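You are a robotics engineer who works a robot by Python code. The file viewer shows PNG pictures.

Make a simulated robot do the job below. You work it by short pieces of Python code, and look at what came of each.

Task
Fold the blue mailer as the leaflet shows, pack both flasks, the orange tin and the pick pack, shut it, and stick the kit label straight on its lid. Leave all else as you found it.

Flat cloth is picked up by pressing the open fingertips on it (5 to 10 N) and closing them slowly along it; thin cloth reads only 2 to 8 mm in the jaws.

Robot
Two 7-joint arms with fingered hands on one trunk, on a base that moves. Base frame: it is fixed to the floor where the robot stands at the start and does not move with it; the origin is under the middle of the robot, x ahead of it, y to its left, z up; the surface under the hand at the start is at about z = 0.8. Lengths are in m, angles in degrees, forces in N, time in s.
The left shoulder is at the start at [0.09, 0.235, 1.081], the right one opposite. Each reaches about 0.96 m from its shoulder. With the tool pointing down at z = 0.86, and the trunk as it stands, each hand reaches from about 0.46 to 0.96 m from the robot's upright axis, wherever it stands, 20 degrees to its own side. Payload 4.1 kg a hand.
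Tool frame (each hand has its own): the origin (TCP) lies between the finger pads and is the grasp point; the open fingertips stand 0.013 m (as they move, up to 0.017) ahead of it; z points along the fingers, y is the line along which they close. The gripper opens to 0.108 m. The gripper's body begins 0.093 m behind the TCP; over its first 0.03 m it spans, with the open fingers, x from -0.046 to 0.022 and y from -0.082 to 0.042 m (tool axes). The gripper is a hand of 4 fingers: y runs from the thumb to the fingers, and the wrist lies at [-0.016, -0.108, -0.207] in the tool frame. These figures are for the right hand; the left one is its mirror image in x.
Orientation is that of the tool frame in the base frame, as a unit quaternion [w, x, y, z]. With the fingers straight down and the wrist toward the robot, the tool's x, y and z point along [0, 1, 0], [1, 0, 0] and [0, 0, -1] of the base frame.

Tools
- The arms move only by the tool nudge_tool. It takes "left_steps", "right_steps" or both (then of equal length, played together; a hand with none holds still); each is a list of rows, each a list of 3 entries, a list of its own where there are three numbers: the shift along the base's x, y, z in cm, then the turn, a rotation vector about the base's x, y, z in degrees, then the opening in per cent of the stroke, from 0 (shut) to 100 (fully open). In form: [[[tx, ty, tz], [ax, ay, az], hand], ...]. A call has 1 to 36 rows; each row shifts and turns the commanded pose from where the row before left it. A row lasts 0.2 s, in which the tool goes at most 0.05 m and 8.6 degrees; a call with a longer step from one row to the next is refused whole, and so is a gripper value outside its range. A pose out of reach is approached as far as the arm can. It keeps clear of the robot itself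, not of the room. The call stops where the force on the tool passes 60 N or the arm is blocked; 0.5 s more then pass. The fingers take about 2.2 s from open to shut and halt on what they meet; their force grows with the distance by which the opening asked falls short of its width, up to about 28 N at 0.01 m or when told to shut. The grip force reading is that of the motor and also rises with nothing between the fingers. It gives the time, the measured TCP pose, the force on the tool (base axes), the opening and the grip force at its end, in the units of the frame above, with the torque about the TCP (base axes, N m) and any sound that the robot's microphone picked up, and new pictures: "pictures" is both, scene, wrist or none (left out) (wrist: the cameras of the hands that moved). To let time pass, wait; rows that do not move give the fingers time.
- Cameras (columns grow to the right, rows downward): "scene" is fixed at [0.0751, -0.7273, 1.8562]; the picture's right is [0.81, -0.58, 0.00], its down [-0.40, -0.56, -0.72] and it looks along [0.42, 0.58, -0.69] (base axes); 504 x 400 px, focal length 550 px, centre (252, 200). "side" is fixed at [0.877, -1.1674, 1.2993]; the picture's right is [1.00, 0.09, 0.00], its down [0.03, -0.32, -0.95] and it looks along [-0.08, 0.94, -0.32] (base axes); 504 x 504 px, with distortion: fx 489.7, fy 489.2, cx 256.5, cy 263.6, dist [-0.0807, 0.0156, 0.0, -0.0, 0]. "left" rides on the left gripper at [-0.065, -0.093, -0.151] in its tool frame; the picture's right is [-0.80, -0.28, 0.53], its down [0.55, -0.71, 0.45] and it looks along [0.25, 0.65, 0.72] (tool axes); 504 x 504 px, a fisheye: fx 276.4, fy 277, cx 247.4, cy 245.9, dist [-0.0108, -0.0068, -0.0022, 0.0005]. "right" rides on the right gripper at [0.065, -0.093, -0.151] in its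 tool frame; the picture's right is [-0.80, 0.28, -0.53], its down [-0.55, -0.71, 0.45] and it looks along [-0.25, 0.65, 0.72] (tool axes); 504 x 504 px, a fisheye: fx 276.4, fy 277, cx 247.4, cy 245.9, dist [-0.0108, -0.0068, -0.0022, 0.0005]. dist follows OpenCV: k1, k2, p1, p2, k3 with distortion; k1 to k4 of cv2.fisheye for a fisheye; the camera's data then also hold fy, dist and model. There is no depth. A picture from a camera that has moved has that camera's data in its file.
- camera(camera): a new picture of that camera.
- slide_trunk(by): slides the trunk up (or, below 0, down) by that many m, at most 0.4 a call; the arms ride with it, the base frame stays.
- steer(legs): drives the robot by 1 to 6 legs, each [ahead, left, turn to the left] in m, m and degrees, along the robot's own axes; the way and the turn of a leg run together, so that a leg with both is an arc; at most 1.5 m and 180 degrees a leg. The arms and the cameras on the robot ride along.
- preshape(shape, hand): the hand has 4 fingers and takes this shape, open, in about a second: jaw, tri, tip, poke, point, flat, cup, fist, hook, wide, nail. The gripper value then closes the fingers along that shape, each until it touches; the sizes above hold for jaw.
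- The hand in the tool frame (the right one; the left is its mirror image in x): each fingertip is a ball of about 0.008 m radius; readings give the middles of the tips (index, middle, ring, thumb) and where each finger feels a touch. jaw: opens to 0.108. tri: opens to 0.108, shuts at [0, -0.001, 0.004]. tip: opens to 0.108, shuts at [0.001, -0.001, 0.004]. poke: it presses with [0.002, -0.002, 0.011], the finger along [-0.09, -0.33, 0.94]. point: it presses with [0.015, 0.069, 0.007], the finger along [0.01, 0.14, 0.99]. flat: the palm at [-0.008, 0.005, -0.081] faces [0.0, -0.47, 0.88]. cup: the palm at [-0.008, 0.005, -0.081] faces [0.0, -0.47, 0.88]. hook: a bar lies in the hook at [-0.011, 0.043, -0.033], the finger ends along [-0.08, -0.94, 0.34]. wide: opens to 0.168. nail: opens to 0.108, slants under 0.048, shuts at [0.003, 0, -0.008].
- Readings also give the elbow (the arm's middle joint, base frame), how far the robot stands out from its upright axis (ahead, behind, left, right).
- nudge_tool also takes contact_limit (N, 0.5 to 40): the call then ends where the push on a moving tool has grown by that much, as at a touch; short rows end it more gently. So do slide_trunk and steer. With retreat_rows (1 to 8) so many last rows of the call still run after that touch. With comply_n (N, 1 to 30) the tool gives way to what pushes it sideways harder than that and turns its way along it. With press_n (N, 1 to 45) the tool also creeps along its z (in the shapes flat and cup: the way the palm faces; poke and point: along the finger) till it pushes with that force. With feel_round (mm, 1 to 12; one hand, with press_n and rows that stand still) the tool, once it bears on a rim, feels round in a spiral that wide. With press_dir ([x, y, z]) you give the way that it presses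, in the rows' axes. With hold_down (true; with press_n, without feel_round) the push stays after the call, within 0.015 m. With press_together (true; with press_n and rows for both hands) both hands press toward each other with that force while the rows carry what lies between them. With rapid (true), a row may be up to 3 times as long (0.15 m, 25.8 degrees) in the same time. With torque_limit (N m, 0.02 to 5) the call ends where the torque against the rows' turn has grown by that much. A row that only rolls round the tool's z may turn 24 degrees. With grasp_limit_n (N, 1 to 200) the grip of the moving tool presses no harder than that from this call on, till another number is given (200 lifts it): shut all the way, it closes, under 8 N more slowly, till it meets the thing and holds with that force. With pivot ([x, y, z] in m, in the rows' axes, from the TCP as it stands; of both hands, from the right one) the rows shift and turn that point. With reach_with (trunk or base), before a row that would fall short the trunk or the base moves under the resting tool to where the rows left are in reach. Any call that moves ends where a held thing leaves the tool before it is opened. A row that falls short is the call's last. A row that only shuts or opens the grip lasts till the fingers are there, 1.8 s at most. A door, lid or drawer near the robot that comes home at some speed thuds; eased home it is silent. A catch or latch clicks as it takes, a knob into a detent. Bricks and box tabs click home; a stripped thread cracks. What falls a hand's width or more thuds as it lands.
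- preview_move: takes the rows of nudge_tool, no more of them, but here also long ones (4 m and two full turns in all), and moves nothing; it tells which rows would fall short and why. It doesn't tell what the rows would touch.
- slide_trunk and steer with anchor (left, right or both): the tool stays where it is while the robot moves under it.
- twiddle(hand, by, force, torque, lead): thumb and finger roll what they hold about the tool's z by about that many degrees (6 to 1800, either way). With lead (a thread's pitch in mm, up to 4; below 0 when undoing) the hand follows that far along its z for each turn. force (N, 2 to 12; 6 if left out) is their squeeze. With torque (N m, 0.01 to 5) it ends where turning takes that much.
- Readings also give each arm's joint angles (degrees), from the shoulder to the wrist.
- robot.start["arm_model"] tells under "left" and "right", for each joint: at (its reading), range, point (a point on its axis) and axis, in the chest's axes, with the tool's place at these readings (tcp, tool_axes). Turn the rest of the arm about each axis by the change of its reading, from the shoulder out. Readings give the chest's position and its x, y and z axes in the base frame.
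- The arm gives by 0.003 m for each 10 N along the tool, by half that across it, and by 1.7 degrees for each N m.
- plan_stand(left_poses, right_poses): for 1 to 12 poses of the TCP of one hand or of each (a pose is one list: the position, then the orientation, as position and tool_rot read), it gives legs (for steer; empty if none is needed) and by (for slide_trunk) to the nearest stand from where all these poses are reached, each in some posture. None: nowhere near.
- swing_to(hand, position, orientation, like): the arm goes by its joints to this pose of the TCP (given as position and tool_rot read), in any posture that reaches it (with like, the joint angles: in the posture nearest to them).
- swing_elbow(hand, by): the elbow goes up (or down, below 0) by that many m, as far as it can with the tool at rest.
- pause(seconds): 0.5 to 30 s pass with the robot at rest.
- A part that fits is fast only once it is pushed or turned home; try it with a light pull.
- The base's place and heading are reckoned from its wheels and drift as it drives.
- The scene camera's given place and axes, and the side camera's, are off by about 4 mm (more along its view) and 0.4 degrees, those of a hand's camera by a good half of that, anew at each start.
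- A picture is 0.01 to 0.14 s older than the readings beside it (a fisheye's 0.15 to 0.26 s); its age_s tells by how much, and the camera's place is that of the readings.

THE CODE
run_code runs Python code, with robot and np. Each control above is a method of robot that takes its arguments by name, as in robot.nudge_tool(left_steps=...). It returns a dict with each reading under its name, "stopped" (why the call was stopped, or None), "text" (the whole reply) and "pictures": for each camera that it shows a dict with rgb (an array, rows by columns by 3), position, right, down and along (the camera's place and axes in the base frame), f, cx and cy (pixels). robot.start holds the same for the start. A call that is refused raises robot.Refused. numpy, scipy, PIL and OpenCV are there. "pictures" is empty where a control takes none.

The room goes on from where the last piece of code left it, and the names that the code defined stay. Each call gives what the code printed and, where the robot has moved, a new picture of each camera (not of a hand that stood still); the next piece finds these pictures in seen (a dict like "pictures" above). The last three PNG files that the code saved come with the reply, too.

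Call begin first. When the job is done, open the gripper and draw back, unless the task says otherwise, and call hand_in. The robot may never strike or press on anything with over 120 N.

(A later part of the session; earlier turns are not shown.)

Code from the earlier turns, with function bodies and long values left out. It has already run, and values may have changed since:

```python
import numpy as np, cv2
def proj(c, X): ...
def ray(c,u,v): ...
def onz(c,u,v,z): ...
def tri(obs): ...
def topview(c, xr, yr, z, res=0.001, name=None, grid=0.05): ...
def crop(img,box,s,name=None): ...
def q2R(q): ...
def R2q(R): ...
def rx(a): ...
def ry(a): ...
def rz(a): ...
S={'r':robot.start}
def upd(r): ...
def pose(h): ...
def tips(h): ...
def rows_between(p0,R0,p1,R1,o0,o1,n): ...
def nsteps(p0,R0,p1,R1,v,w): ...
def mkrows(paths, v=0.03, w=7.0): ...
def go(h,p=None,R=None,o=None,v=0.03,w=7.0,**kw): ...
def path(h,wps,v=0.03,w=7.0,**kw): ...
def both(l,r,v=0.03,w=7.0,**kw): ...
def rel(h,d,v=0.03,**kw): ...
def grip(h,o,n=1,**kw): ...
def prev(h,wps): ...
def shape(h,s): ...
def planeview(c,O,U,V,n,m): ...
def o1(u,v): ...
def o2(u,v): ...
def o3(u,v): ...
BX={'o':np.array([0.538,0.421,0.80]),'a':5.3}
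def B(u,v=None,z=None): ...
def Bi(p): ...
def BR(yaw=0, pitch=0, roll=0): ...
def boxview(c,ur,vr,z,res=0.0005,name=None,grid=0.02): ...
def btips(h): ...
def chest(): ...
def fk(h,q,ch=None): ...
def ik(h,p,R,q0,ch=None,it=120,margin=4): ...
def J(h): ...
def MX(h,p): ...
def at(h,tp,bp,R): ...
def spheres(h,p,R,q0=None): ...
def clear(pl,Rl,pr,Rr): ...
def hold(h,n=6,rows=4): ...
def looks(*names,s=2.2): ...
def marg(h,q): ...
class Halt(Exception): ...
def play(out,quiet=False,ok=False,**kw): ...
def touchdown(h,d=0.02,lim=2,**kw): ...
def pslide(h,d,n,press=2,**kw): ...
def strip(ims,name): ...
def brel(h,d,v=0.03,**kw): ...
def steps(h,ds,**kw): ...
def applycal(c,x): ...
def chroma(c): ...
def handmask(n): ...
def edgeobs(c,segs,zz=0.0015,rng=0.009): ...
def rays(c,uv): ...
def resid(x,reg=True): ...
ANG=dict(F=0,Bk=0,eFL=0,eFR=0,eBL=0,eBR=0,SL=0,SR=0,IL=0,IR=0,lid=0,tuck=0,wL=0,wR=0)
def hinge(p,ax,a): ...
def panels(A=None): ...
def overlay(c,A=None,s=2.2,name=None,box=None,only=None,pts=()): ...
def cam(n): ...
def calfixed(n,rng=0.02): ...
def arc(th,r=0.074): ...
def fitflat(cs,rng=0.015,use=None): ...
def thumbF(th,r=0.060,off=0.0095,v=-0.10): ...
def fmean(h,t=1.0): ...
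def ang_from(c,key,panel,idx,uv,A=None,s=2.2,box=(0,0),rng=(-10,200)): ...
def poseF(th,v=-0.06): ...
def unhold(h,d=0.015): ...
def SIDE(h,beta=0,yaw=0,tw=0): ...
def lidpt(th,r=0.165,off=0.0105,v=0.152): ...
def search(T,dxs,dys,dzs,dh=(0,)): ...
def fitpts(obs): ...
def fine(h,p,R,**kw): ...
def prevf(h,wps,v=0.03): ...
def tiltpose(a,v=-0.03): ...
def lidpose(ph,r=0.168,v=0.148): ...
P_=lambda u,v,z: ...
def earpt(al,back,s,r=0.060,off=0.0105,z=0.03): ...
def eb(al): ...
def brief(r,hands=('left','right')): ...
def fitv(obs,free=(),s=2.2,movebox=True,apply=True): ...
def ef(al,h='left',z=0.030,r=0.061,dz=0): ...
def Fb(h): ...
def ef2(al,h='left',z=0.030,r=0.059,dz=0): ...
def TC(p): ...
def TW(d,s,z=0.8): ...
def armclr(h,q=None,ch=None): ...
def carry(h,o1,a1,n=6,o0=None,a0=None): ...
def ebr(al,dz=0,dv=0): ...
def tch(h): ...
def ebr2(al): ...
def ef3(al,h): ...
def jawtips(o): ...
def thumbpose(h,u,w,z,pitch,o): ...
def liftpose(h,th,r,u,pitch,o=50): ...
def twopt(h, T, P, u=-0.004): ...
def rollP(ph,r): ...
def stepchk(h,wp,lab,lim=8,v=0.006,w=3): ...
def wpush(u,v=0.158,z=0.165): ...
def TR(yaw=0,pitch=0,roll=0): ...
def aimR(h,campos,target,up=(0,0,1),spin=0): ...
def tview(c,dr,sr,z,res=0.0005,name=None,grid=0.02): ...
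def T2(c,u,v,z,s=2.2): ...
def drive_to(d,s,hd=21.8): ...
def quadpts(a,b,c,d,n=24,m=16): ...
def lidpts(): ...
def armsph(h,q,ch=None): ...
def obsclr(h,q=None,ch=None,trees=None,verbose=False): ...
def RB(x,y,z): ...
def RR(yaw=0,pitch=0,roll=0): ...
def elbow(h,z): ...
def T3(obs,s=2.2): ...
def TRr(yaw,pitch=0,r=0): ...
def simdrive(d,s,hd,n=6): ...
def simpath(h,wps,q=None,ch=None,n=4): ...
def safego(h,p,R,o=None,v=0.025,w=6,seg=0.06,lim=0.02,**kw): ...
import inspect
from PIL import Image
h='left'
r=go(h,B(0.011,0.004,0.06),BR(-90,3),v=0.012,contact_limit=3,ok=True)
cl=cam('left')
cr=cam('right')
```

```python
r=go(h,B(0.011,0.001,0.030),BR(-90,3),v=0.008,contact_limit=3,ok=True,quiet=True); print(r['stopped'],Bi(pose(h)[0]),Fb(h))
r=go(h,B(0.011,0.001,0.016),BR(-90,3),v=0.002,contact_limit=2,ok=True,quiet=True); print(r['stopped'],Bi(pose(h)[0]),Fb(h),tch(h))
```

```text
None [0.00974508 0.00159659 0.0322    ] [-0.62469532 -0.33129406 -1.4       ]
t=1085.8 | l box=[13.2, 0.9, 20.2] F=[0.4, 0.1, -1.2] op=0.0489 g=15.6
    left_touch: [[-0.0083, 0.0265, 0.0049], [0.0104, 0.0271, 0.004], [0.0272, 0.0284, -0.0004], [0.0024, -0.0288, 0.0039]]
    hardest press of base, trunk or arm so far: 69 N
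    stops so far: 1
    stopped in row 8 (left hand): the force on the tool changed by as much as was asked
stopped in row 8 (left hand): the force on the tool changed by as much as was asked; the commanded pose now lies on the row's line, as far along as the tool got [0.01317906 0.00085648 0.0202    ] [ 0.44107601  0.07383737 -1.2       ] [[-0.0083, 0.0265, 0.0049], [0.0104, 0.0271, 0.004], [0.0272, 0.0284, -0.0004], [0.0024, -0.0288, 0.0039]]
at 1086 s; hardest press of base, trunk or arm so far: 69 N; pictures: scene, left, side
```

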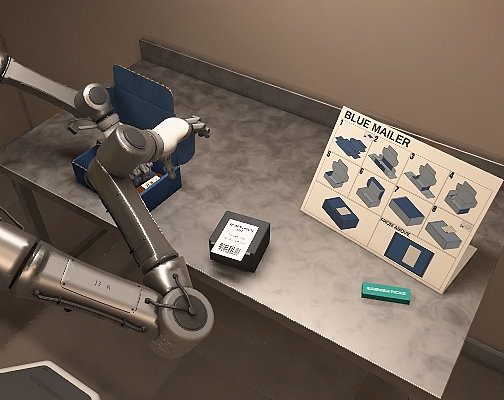

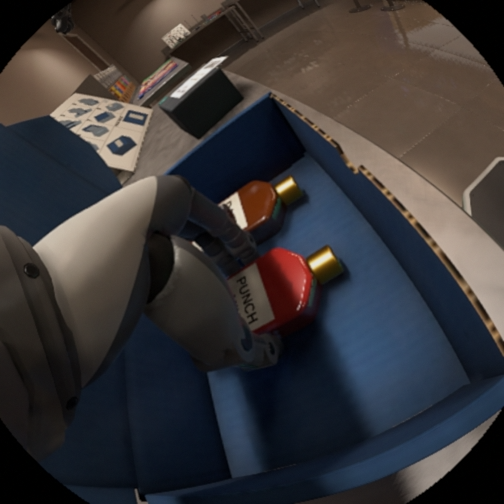

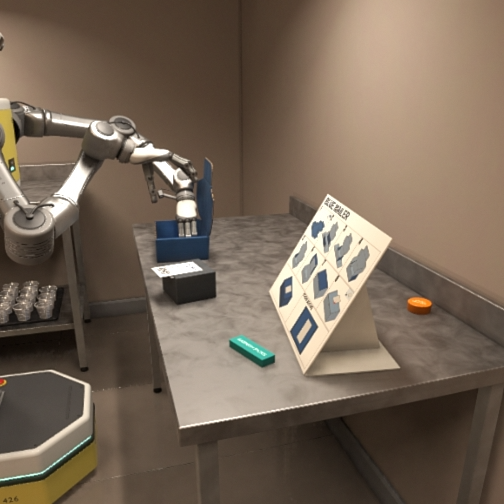

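```python
grip(h,58,2)
r=go(h,B(0.011,0.001,0.07),BR(-90,3),v=0.01,contact_limit=4,ok=True,quiet=True); print(r['stopped'],Bi(pose(h)[0]),Fb(h),tch(h))
safego(h,B(-0.01,0.02,0.15),BR(-90,3),v=0.025,lim=0.005)
cl=cam('left'); boxview(cl,(-0.11,0.11),(-0.14,0.14),0.028,res=0.0004,name='b.png')
```

```text
t=1087.5 | l box=[13.3, 0.8, 20.5] F=[-0.5, -0.3, 0.0] op=0.0643 g=0.1
    left_mean force: [-0.04, 0.53, -0.02]
    left_touch: [-, [0.0086, 0.0612, -0.0026], -, -]
    right_mean force: [-0.34, 0.09, -0.03]
    hardest press of base, trunk or arm so far: 69 N
    stops so far: 1
None [0.00997319 0.00131737 0.07      ] [0.69755859 1.25036475 0.7       ] None
left [0.1296 0.0558 0.9518] {'leaf': 0.501, 'lid': 0.059, 'disp': 0.313, 'wall': 0.5, 'table': 0.301} [92, 43, -110, 81, -25, 37, 100] 1.2856
at 1092 s; hardest press of base, trunk or arm so far: 69 N; pictures: scene, left, side, b.png
```

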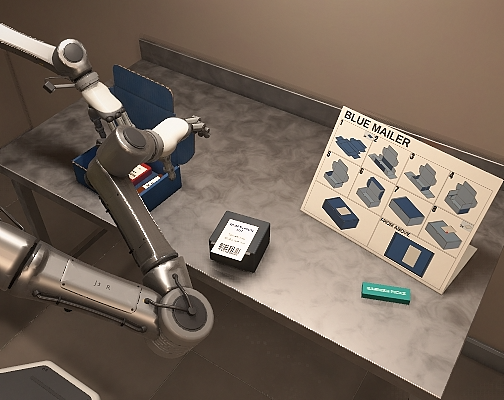

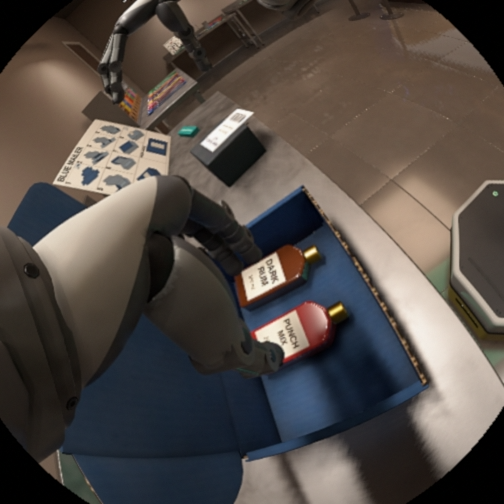

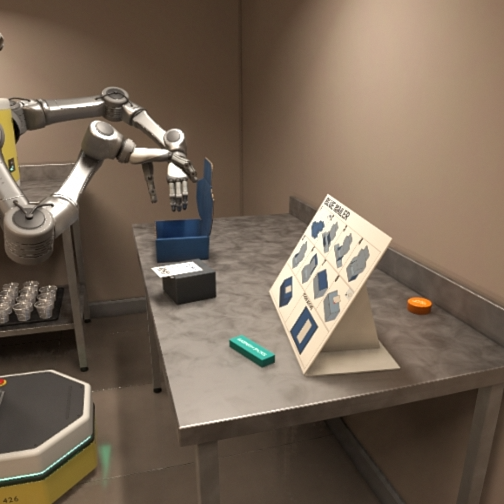

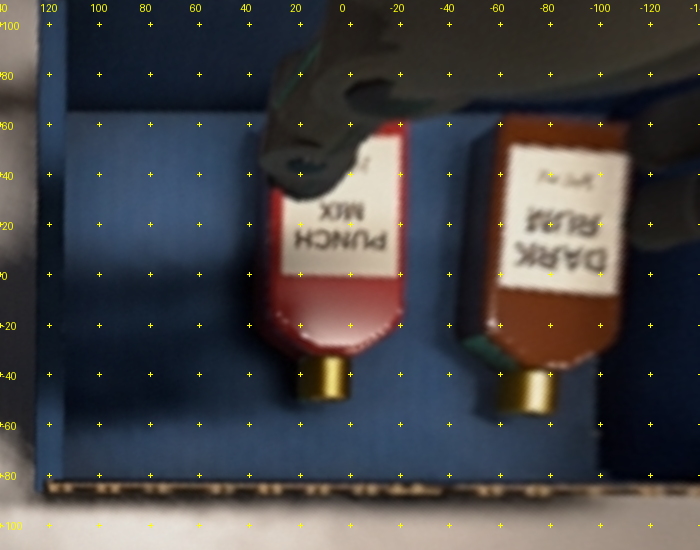

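```python
Rr=BR(-90,-2)
safego(h,B(0.010,-0.054,0.10),Rr,15,v=0.02,lim=0.005)
grip(h,15,2,quiet=True) if False else None
r=go(h,B(0.012,-0.054,0.052),Rr,v=0.008,contact_limit=2.5,ok=True,quiet=True); print(r['stopped'],Bi(pose(h)[0]),Fb(h),tch(h),btips(h))
if r['stopped'] is None:
    r=go(h,B(0.012,-0.054,0.034),Rr,v=0.002,contact_limit=2.5,ok=True,quiet=True); print(r['stopped'],Bi(pose(h)[0]),Fb(h),tch(h),btips(h))
cl=cam('left'); Image.fromarray(cl['rgb']).resize((1008,1008),Image.LANCZOS).save('l.png')
```

```text
left [ 0.1423 -0.0225  0.8999] {'leaf': 0.407, 'lid': 0.025, 'disp': 0.217, 'wall': 0.486, 'table': 0.256} [92, 28, -114, 68, -24, 36, 104] 1.2578
None [ 0.01320481 -0.05563741  0.0519    ] [-0.20635499  0.69095413  0.        ] None [[  5.1 -70.3  47.2]
 [ 23.  -71.4  47.2]
 [ 40.2 -72.5  50.1]
 [ 12.7 -38.9  49.3]]
t=1098.6 | l box=[10.7, -56.4, 40.3] F=[-0.3, 0.5, 1.4] op=0.0170 g=0.0
    left_touch: [[-0.0124, 0.0152, 0.0129], -, -, -]
    hardest press of base, trunk or arm so far: 69 N
    stops so far: 1
    stopped in row 8 (left hand): the force on the tool changed by as much as was asked
stopped in row 8 (left hand): the force on the tool changed by as much as was asked; the commanded pose now lies on the row's line, as far along as the tool got [ 0.01066154 -0.05642591  0.0403    ] [-0.26503525  0.49975626  1.4       ] [[-0.0124, 0.0152, 0.0129], None, None, None] [[  2.6 -71.1  35.6]
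 [ 20.5 -72.2  35.6]
 [ 37.7 -73.3  38.5]
 [ 10.1 -39.7  37.7]]
at 1099 s; hardest press of base, trunk or arm so far: 69 N; pictures: scene, left, side, l.png
```

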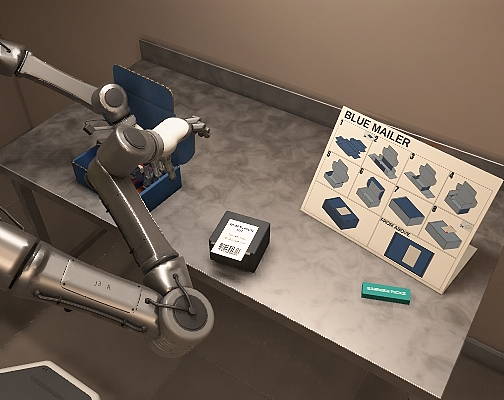

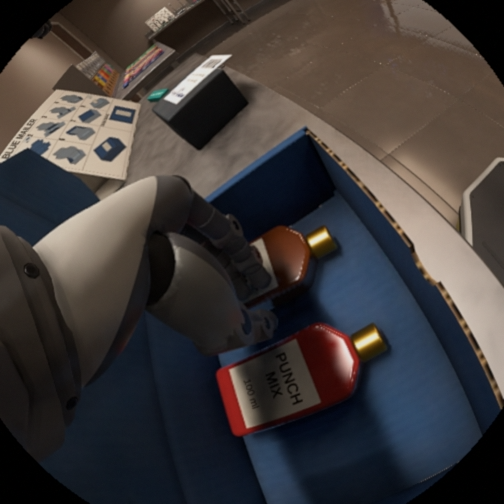

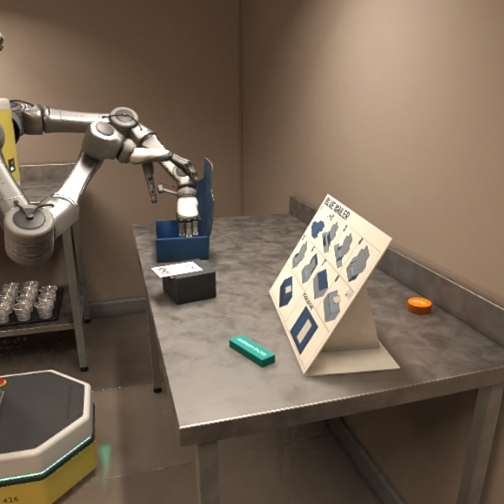

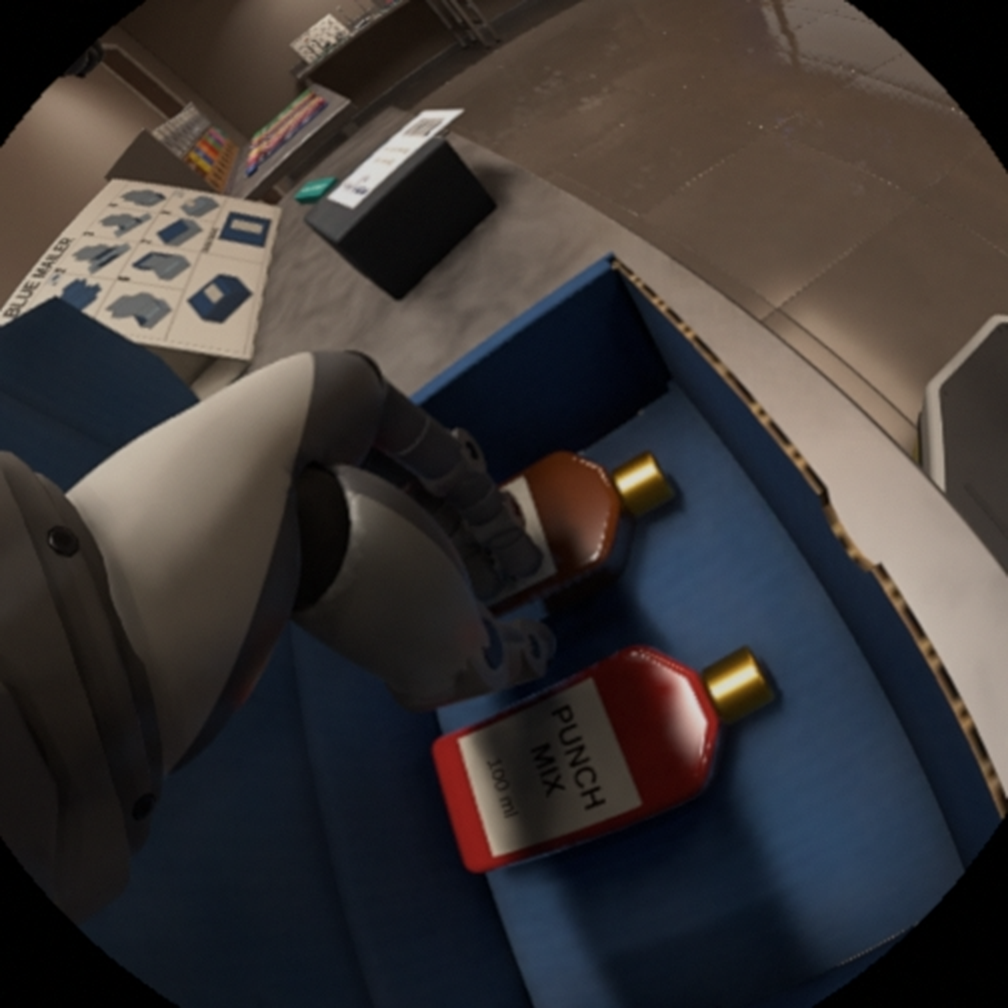

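```python
dv=rz(BX['a'])@np.array([0,0.003,0])*100
rows=[[[0,0,0],[0,0,0],15]]*4+[[list(map(float,dv)),[0,0,0],15]]*6+[[[0,0,0],[0,0,0],15]]*2
r=upd(robot.nudge_tool(left_steps=rows,press_n=3.5)); brief(r)
print(btips(h),Fb(h))
cl=cam('left'); boxview(cl,(-0.11,0.11),(-0.14,0.14),0.028,res=0.0004,name='b.png')
```

```text
t=1101.2 | l box=[11.4, -37.7, 39.5] F=[-1.0, 0.2, 3.3] op=0.0175 g=0.2 | r box=[-29.5, -261.9, 259.9] F=[0.0, -0.5, 0.0] op=0.1040 g=0.2
    left_mean force: [-0.27, -0.4, 1.39]
    left_touch: [-, -, -, [-0.0025, -0.0201, 0.0132]]
    right_mean force: [-0.07, 0.2, 0.37]
    hardest press of base, trunk or arm so far: 69 N
    stops so far: 1
[[  2.8 -52.7  35.8]
 [ 21.2 -53.4  34.8]
 [ 38.4 -54.6  37.7]
 [ 10.9 -21.   36.9]] [-0.98532951  0.19780233  3.3       ]
at 1101 s; hardest press of base, trunk or arm so far: 69 N; pictures: scene, left, side, b.png
```

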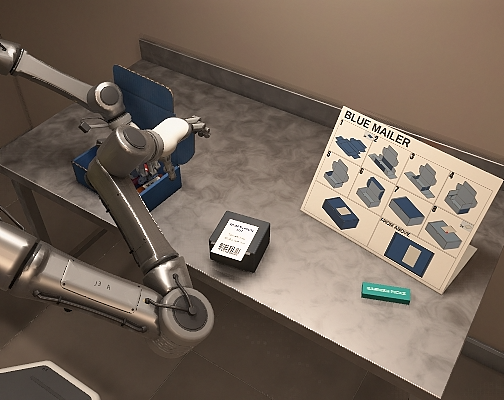

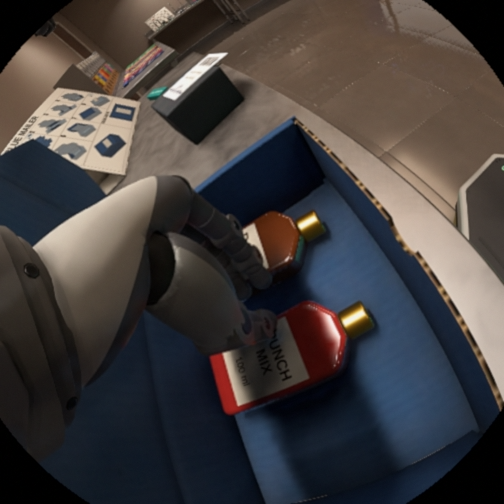

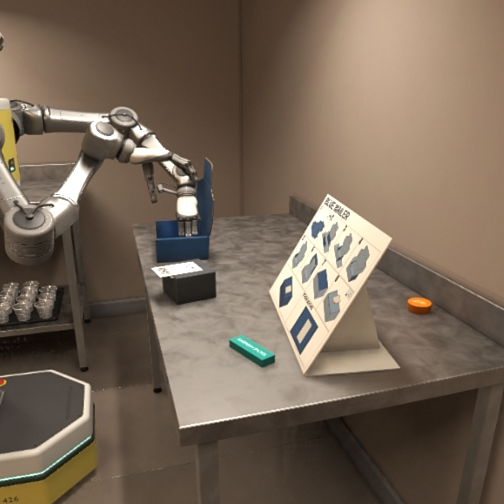

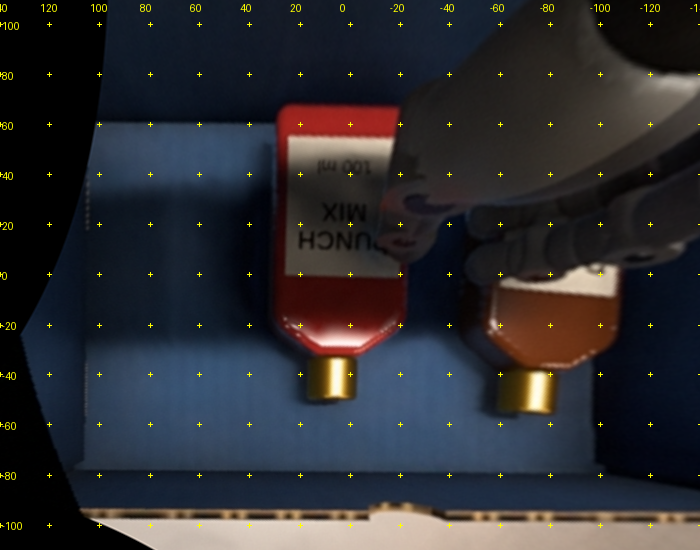

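```python
Rr=BR(-90,-3)
go(h,B(0.011,-0.040,0.050),Rr,15,v=0.006,quiet=True)
r=go(h,B(0.011,-0.057,0.048),Rr,v=0.006,contact_limit=2.5,ok=True,quiet=True); print(r['stopped'],Bi(pose(h)[0]),Fb(h),tch(h))
r=go(h,B(0.011,-0.057,0.030),Rr,v=0.002,contact_limit=6,ok=True,quiet=True); print(r['stopped'],Bi(pose(h)[0]),Fb(h),tch(h),btips(h))
dv=rz(BX['a'])@np.array([0,0.002,0])*100
rows=[[[0,0,0],[0,0,0],15]]*5+[[list(map(float,dv)),[0,0,0],15]]*6
r=upd(robot.nudge_tool(left_steps=rows,press_n=7)); brief(r)
print(btips(h),Fb(h))
cl=cam('left'); boxview(cl,(-0.11,0.11),(-0.14,0.14),0.028,res=0.0004,name='b.png')
```

```text
None [ 0.01167718 -0.05788826  0.0472    ] [ 0.48557325 -0.46283757  0.7       ] None
t=1104.9 | l box=[12.3, -56.6, 40.9] F=[1.4, 0.0, 1.9] op=0.0170 g=0.1
    left_touch: [[-0.0106, 0.0159, 0.0122], -, -, -]
    hardest press of base, trunk or arm so far: 69 N
    stops so far: 1
    stopped in row 7 (left hand): the force on the tool changed by as much as was asked
stopped in row 7 (left hand): the force on the tool changed by as much as was asked; the commanded pose now lies on the row's line, as far along as the tool got [ 0.01227914 -0.05660856  0.0409    ] [1.36014670e+00 9.74107953e-04 1.90000000e+00] [[-0.0106, 0.0159, 0.0122], None, None, None] [[  4.5 -71.9  35.8]
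 [ 22.1 -72.3  36. ]
 [ 39.3 -73.5  38.9]
 [ 11.8 -39.9  38.6]]
t=1107.6 | l box=[10.3, -45.6, 40.6] F=[0.1, -1.5, 4.4] op=0.0164 g=0.0 | r box=[-29.8, -261.9, 259.9] F=[0.4, -0.5, -0.5] op=0.1040 g=0.0
    left_touch: [[-0.009, 0.0166, 0.0128], -, -, -]
    hardest press of base, trunk or arm so far: 69 N
    stops so far: 1
[[  1.1 -61.2  34.4]
 [ 20.1 -61.3  35.7]
 [ 37.3 -62.5  38.5]
 [  9.8 -28.9  38.2]] [ 0.06723292 -1.48508577  4.4       ]
at 1108 s; hardest press of base, trunk or arm so far: 69 N; pictures: scene, left, side, b.png
```

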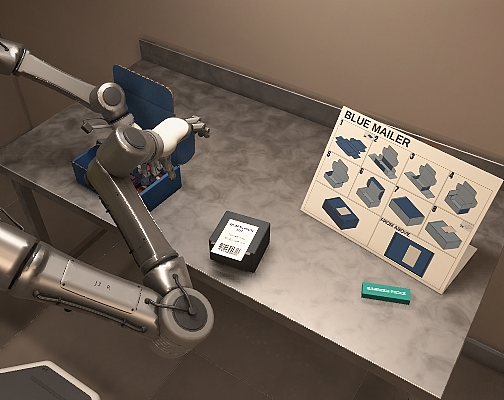

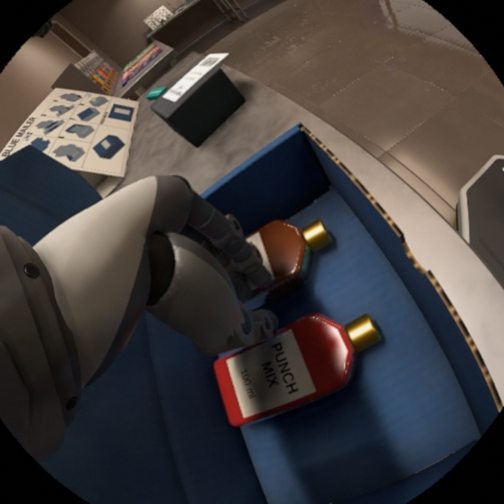

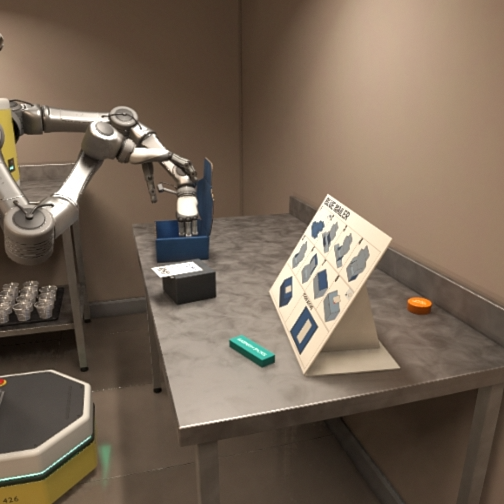

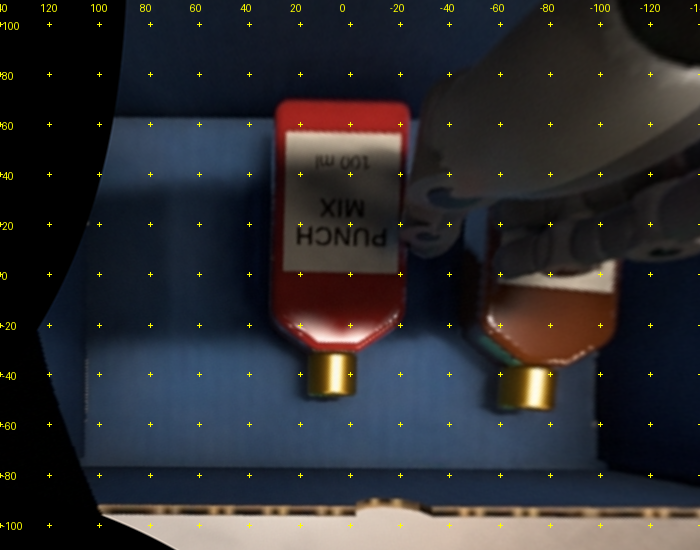

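```python
go(h,B(0.010,-0.040,0.07),BR(-90,0),v=0.01,quiet=True)
safego(h,B(-0.02,-0.0,0.16),BR(-90,3),75,v=0.03,lim=0.005)
safego(h,RB(0.54,0.10,1.16),RR(-60,4),75,v=0.035)
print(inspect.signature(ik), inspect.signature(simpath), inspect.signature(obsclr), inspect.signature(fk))
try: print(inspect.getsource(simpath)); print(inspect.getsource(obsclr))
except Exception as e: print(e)
print(chest(), S['r']['robot x, y, heading'])
simdrive(-0.55,-0.45,-13)
```

```text
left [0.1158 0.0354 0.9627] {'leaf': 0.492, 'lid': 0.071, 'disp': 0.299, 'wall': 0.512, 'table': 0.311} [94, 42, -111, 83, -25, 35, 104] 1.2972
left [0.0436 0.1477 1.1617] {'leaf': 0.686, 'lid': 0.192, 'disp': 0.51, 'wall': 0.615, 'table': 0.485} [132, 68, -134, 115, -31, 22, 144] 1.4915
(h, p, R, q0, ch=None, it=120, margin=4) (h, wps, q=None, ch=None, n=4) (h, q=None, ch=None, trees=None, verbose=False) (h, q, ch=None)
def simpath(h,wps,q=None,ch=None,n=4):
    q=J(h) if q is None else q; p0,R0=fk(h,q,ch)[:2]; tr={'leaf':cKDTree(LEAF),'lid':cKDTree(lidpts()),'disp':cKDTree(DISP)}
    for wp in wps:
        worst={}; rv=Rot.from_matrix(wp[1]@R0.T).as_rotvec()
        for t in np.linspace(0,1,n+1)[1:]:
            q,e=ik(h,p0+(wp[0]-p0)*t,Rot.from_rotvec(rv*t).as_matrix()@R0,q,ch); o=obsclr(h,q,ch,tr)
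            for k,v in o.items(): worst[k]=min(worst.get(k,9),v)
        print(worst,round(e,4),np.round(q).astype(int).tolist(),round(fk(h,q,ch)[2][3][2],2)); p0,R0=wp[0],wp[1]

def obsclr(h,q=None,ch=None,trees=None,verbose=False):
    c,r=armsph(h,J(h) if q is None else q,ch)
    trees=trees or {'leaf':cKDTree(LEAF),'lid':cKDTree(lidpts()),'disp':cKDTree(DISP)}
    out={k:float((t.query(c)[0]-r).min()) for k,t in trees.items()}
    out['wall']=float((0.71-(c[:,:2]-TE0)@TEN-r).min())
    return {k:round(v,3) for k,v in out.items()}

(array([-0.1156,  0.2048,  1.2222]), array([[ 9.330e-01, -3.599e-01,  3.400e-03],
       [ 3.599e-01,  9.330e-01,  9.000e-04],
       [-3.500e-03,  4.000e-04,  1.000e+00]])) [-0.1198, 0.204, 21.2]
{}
at 1114 s; hardest press of base, trunk or arm so far: 69 N; pictures: scene, left, side
```

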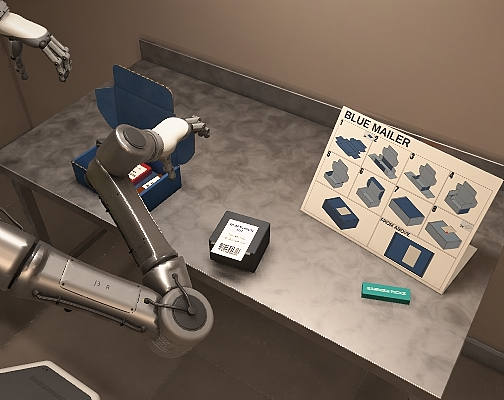

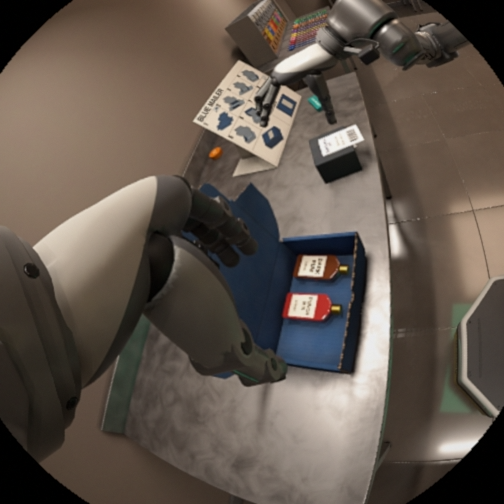

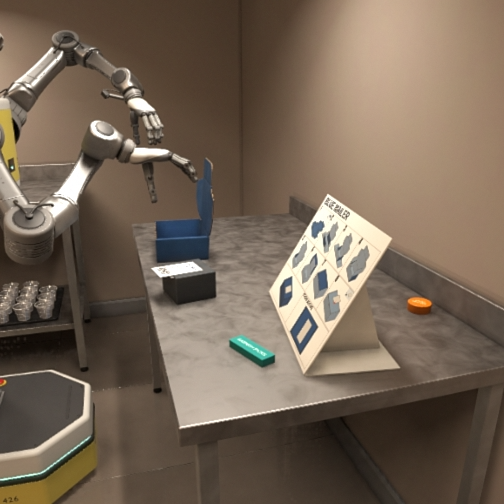

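```python
drive_to(-0.55,-0.45,-13)
chT=(TW(-0.08,-0.43,1.222),rz(-13))
q0,e=ik(h,TW(0.629,-0.65,0.815),TR(-70,4),np.array([71,59,-108,92,32,-12,64.]),chT); print(np.round(q0),e,obsclr(h,q0,chT),fk(h,q0,chT)[2][3])
simpath(h,[(TW(0.62,-0.65,0.90),TR(-70,4)),(TW(0.60,-0.63,1.0),TR(-70,4)),(TW(0.58,-0.60,1.12),TR(-70,10))],q0,chT)
print()
simpath(h,[(TW(0.62,-0.65,0.90),TR(-70,4)),(TW(0.60,-0.52,0.94),TR(-80,4)),(TW(0.56,-0.35,0.96),TR(-90,4)),(TW(0.45,-0.28,1.0),TR(-90,4))],q0,chT)
```

```text
t=1119.1 | l box=[-137.2, -712.4, 361.3] F=[0.8, -0.1, 0.0] op=0.0824 g=0.0 | r box=[-285.7, -1056.8, 259.5] F=[0.6, -1.0, 0.6] op=0.1040 g=0.1
    hardest press of base, trunk or arm so far: 69 N
    stops so far: 1
robot [-0.5553152  -0.43881145] -13.4
[  72.   56. -109.   90.   33.  -12.   64.] 5.429953976138073e-06 {'leaf': 0.059, 'lid': 0.174, 'disp': 0.297, 'wall': 0.029} [0.92824034 0.28077021 1.20100056]
{'leaf': 0.059, 'lid': 0.178, 'disp': 0.303, 'wall': 0.031} 0.0 [85, 61, -115, 100, 41, -14, 64] 1.28
{'leaf': 0.05, 'lid': 0.194, 'disp': 0.33, 'wall': 0.043} 0.0 [103, 68, -126, 111, 52, -14, 60] 1.37
{'leaf': 0.09, 'lid': 0.209, 'disp': 0.358, 'wall': 0.063} 0.0001 [124, 77, -135, 121, 65, -13, 52] 1.44

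{'leaf': 0.059, 'lid': 0.178, 'disp': 0.303, 'wall': 0.031} 0.0 [85, 61, -115, 100, 41, -14, 64] 1.28
{'leaf': 0.035, 'lid': 0.188, 'disp': 0.328, 'wall': 0.043} 0.0001 [101, 77, -138, 112, 42, 2, 52] 1.36
{'leaf': 0.062, 'lid': 0.156, 'disp': 0.349, 'wall': 0.06} 0.0 [102, 101, -143, 107, -14, 29, 81] 1.35
{'leaf': 0.099, 'lid': 0.126, 'disp': 0.301, 'wall': 0.102} 0.0 [105, 128, -135, 120, -48, 42, 104] 1.31
at 1119 s; hardest press of base, trunk or arm so far: 69 N; pictures: scene, right, left, side
```

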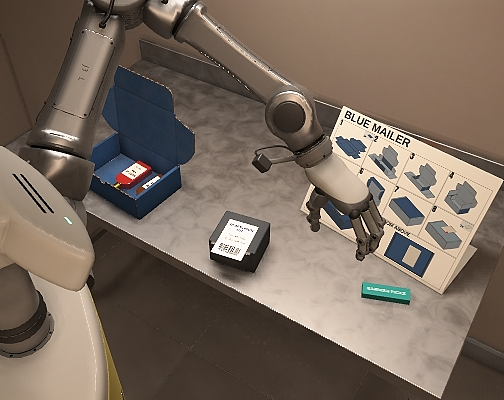

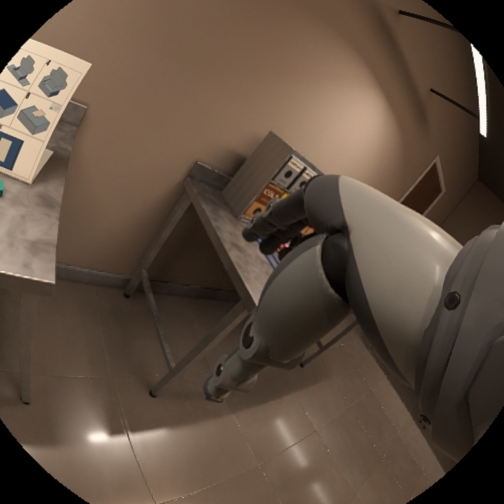

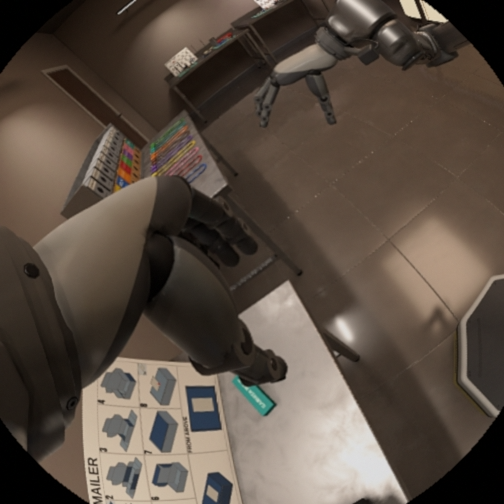

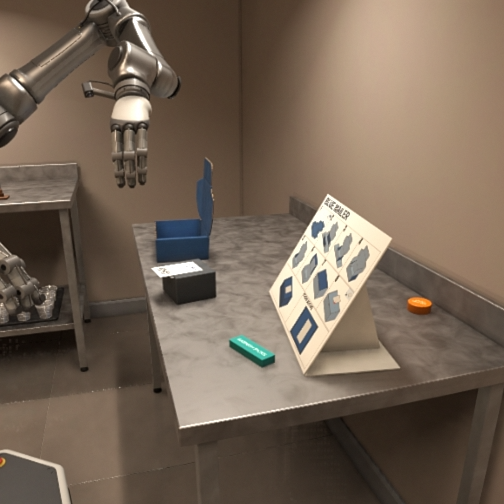

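```python
safego(h,TW(0.105,-0.609,1.145),TR(-70,10),80,v=0.03)
print([l for l in S['r']['text'].split('\n') if 'trunk' in l or 'chest' in l])
simdrive(-0.08,-0.43,-13.4)
simpath(h,[(TW(0.60,-0.63,1.0),TR(-70,4)),(TW(0.62,-0.65,0.90),TR(-70,4)),(TW(0.629,-0.65,0.815),TR(-70,4))],J(h),chT)
print(np.round(np.r_[TC(pose('right')[0]),pose('right')[0][2]],3), J('right'))
```

```text
left [ 0.1056 -0.6088  1.1455] {'leaf': 0.307, 'lid': 0.392, 'disp': 0.298, 'wall': 0.557, 'table': 0.477} [130, 76, -144, 105, -31, 14, 147] 1.4634
['trunk travel left (down, up): [-0.729, 0.211]', 'chest position: [0.0111, -0.278, 1.2222]', 'chest axes: [[0.9734, -0.2289, -0.0036], [0.2289, 0.9734, -0.0003], [0.0036, -0.0006, 1.0]]', 'hardest press of base, trunk or arm so far: 69 N']
{'lleaf': 0.089, 'lwall': 0.085}
{'leaf': 0.071, 'lid': 0.218, 'disp': 0.358, 'wall': 0.058} 0.0 [108, 64, -136, 96, -28, 7, 142] 1.39
{'leaf': 0.05, 'lid': 0.202, 'disp': 0.33, 'wall': 0.038} 0.0 [91, 58, -126, 86, -28, 4, 137] 1.3
{'leaf': 0.059, 'lid': 0.184, 'disp': 0.303, 'wall': 0.029} 0.0 [77, 54, -117, 77, -29, 3, 131] 1.22
[-0.236 -0.996  1.06 ] [ 23.7  53.7 -25.1 141.4  14.4 -84.6  57.6]
at 1123 s; hardest press of base, trunk or arm so far: 69 N; pictures: scene, left, side
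```

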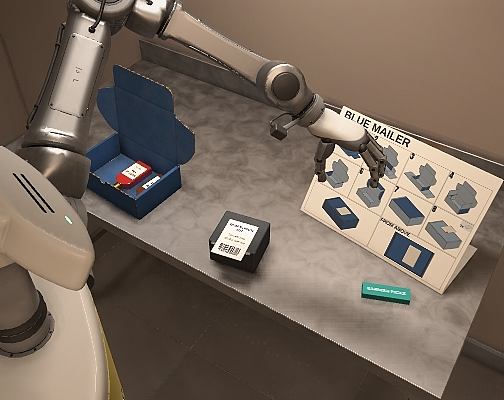

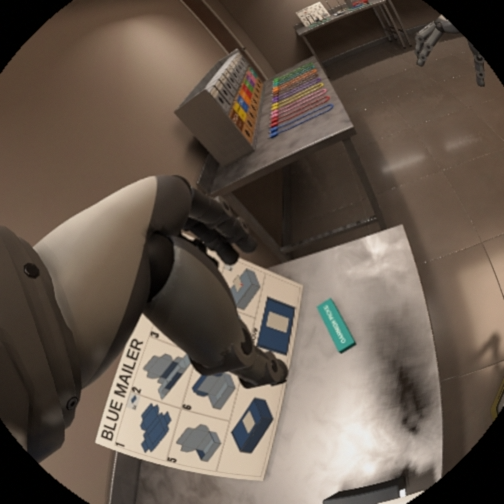

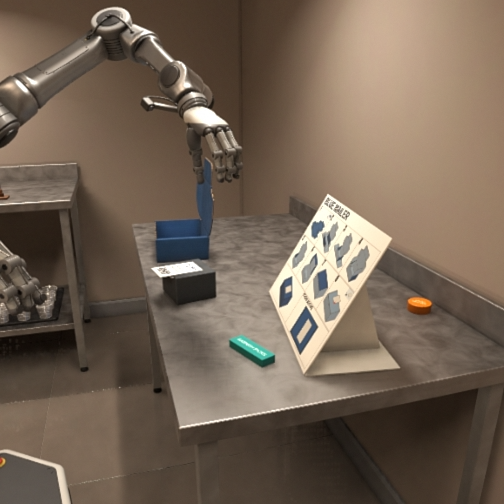

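```python
r=upd(robot.slide_trunk(by=0.19)); brief(r); print(chest()[0], pose(h)[0])
dO=np.array([-0.555+0.08,-0.439+0.43])
safego(h,TW(0.60+dO[0],-0.63+dO[1],1.15),TR(-70,4),80,v=0.03)
chT=(TW(-0.08,-0.43,chest()[0][2]),rz(-13.4))
simdrive(-0.08,-0.43,-13.4)
simpath(h,[(TW(0.62,-0.65,1.08),TR(-70,4)),(TW(0.629,-0.65,1.005),TR(-70,4))],J(h),chT)
```

```text
t=1125.4 | l box=[23.6, -641.3, 535.3] F=[-0.1, 0.8, 0.9] op=0.0866 g=0.0 | r box=[-285.4, -1056.9, 447.8] F=[-0.7, -0.1, 0.7] op=0.1040 g=0.1
    hardest press of base, trunk or arm so far: 69 N
    stops so far: 1
[ 0.0106 -0.2779  1.4102] [ 0.6861 -0.1908  1.3353]
left [ 0.1269 -0.6374  1.1513] {'leaf': 0.287, 'lid': 0.449, 'disp': 0.32, 'wall': 0.536, 'table': 0.497} [104, 64, -136, 98, -28, 2, 140] 1.5548
{'lleaf': 0.089, 'lwall': 0.063}
{'leaf': 0.151, 'lid': 0.346, 'disp': 0.485, 'wall': 0.038} 0.0 [90, 59, -126, 86, -27, 3, 136] 1.48
{'leaf': 0.097, 'lid': 0.325, 'disp': 0.446, 'wall': 0.029} 0.0 [77, 55, -117, 78, -28, 3, 130] 1.41
at 1130 s; hardest press of base, trunk or arm so far: 69 N; pictures: scene, right, left, side
```

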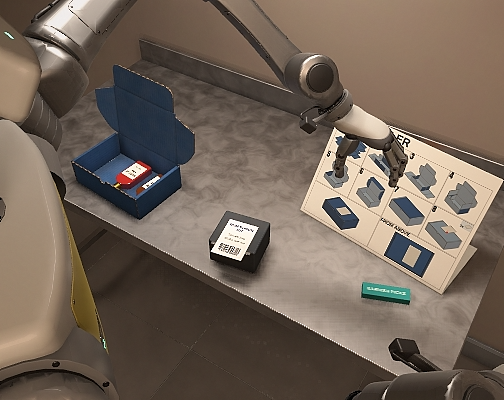

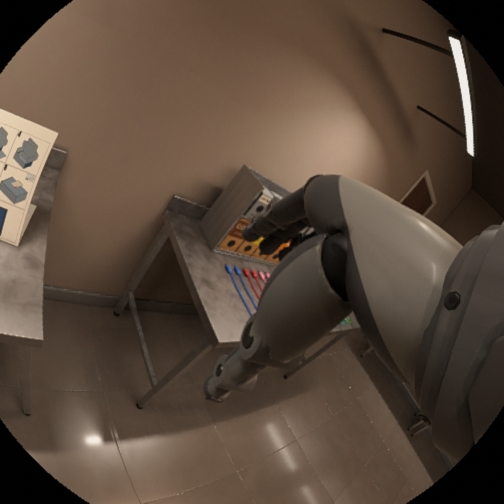

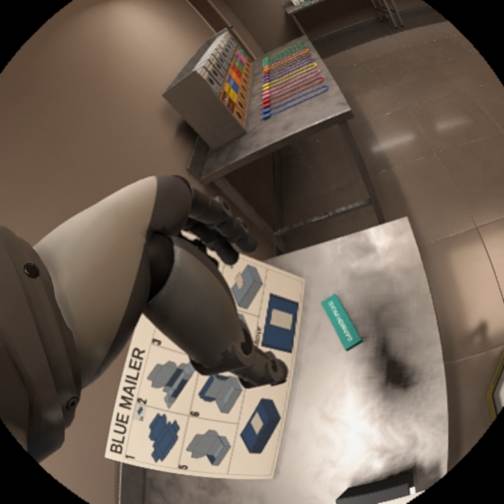

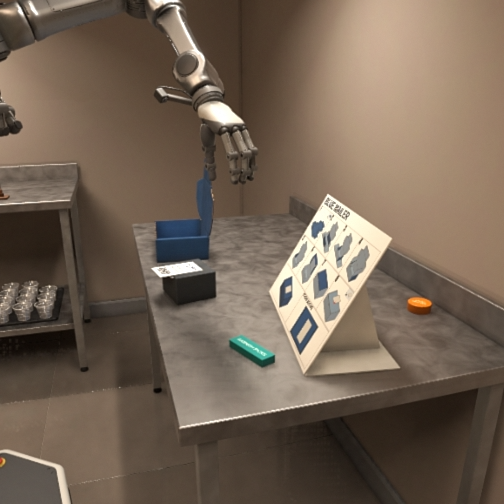

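```python
c=cam('left')
from PIL import ImageDraw
im=Image.fromarray(c['rgb']).resize((1008,1008),Image.LANCZOS); d=ImageDraw.Draw(im)
for P in [TW(0.312,-0.43),TW(0.243,-0.845),TW(0.458,-0.452,1.065),TW(0.393,-0.867,1.065),TW(0,-0.925),TW(0,-0.6)]:
    u,v=np.ravel(proj(c,P))[:2]; d.ellipse([2*u-4,2*v-4,2*u+4,2*v+4],outline='red')
im.save('l.png')
tview(c,(0.06,0.28),(-0.85,-0.63),0.82,res=0.0004,name='t.png')
drive_to(-0.22,-0.43,-13.4)
print(obsclr(h),obsclr('right'))
```

```text
t=1132.6 | l box=[376.9, -628.3, 351.4] F=[-0.2, 0.1, 0.4] op=0.0866 g=0.0 | r box=[48.9, -1018.3, 449.7] F=[0.1, 0.5, 0.5] op=0.1040 g=0.0
    hardest press of base, trunk or arm so far: 69 N
    stops so far: 1
robot [-0.22280926 -0.43308385] -13.2
{'leaf': 0.086, 'lid': 0.386, 'disp': 0.427, 'wall': 0.201} {'leaf': 0.361, 'lid': 0.773, 'disp': 0.584, 'wall': 0.588}
at 1133 s; hardest press of base, trunk or arm so far: 69 N; pictures: scene, right, left, side, l.png, t.png
```

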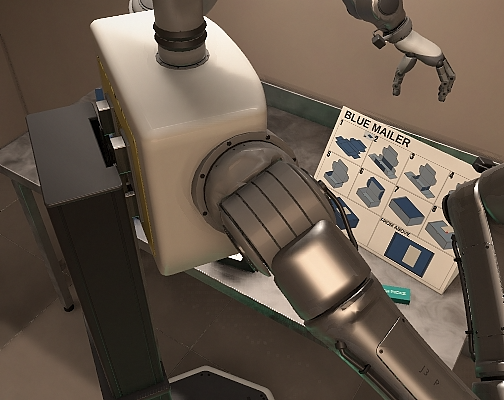

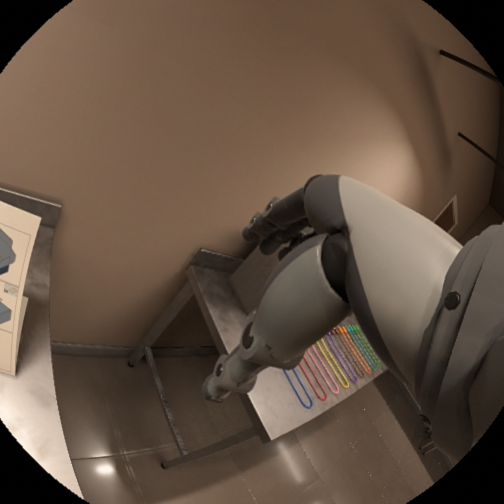

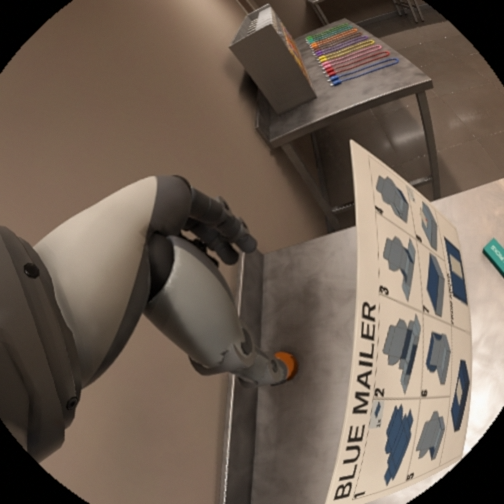

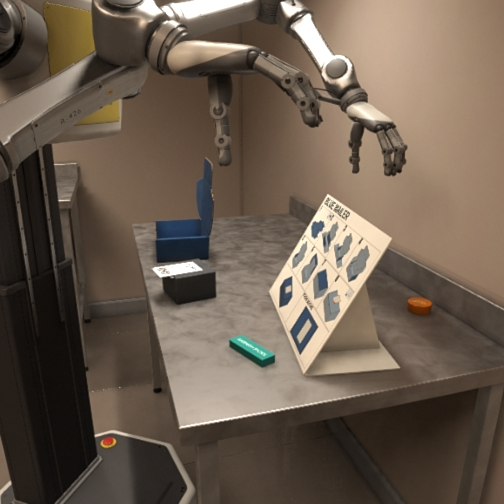

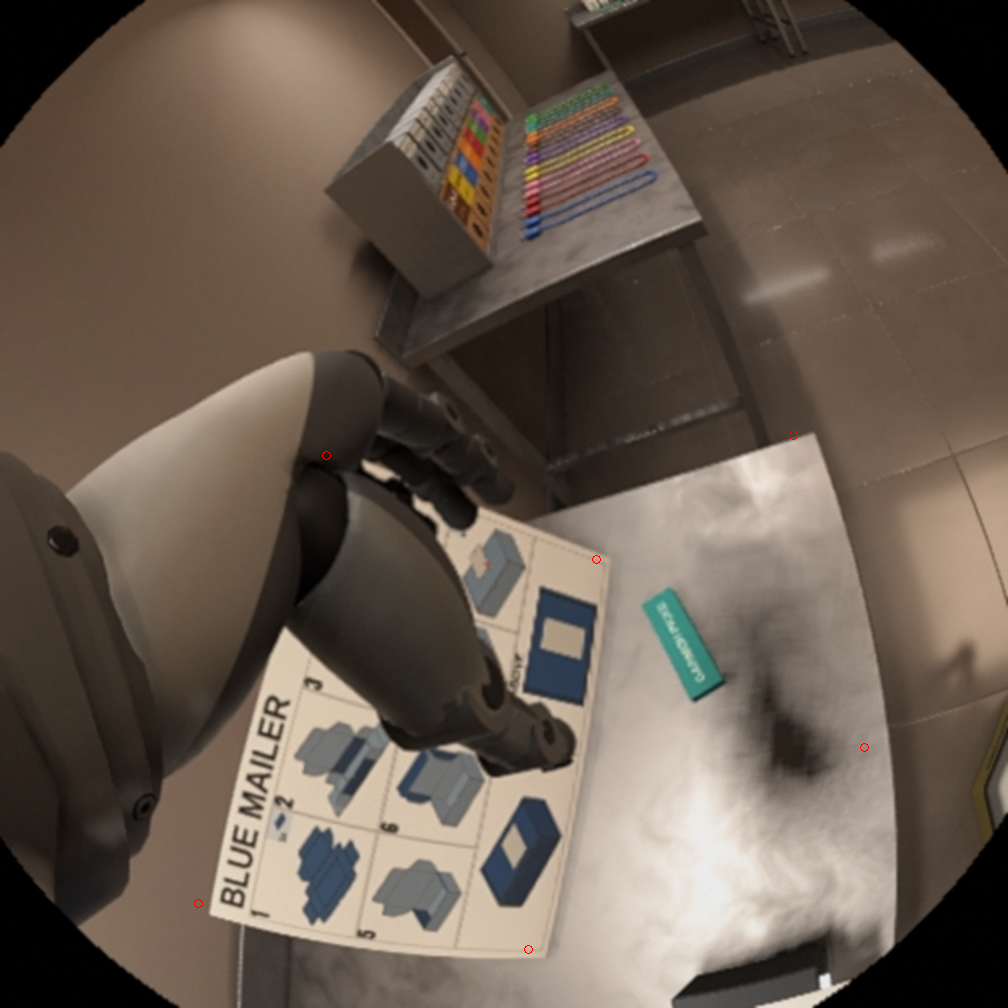

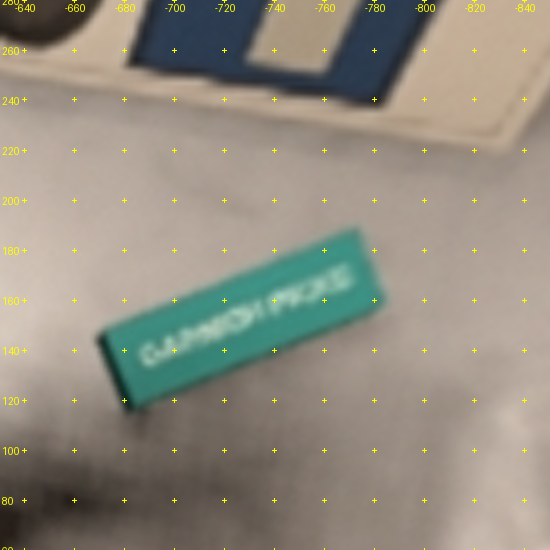

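```python
go(h,pose(h)[0]+TW(0.02,0.04,0)-TW(0,0,0),TR(-70,4),60,v=0.02,quiet=True)
c1=cam('left')
tview(c1,(0.46,0.76),(-0.80,-0.50),0.823,res=0.0005,name='t.png')
Image.fromarray(c1['rgb']).resize((1008,1008),Image.LANCZOS).save('l.png')
print(np.r_[TC(np.array(c1['position'])),c1['position'][2]])
```

```text
[ 0.38380376 -0.50746185  1.29771748]
at 1134 s; hardest press of base, trunk or arm so far: 69 N; pictures: scene, left, side, t.png, l.png
```

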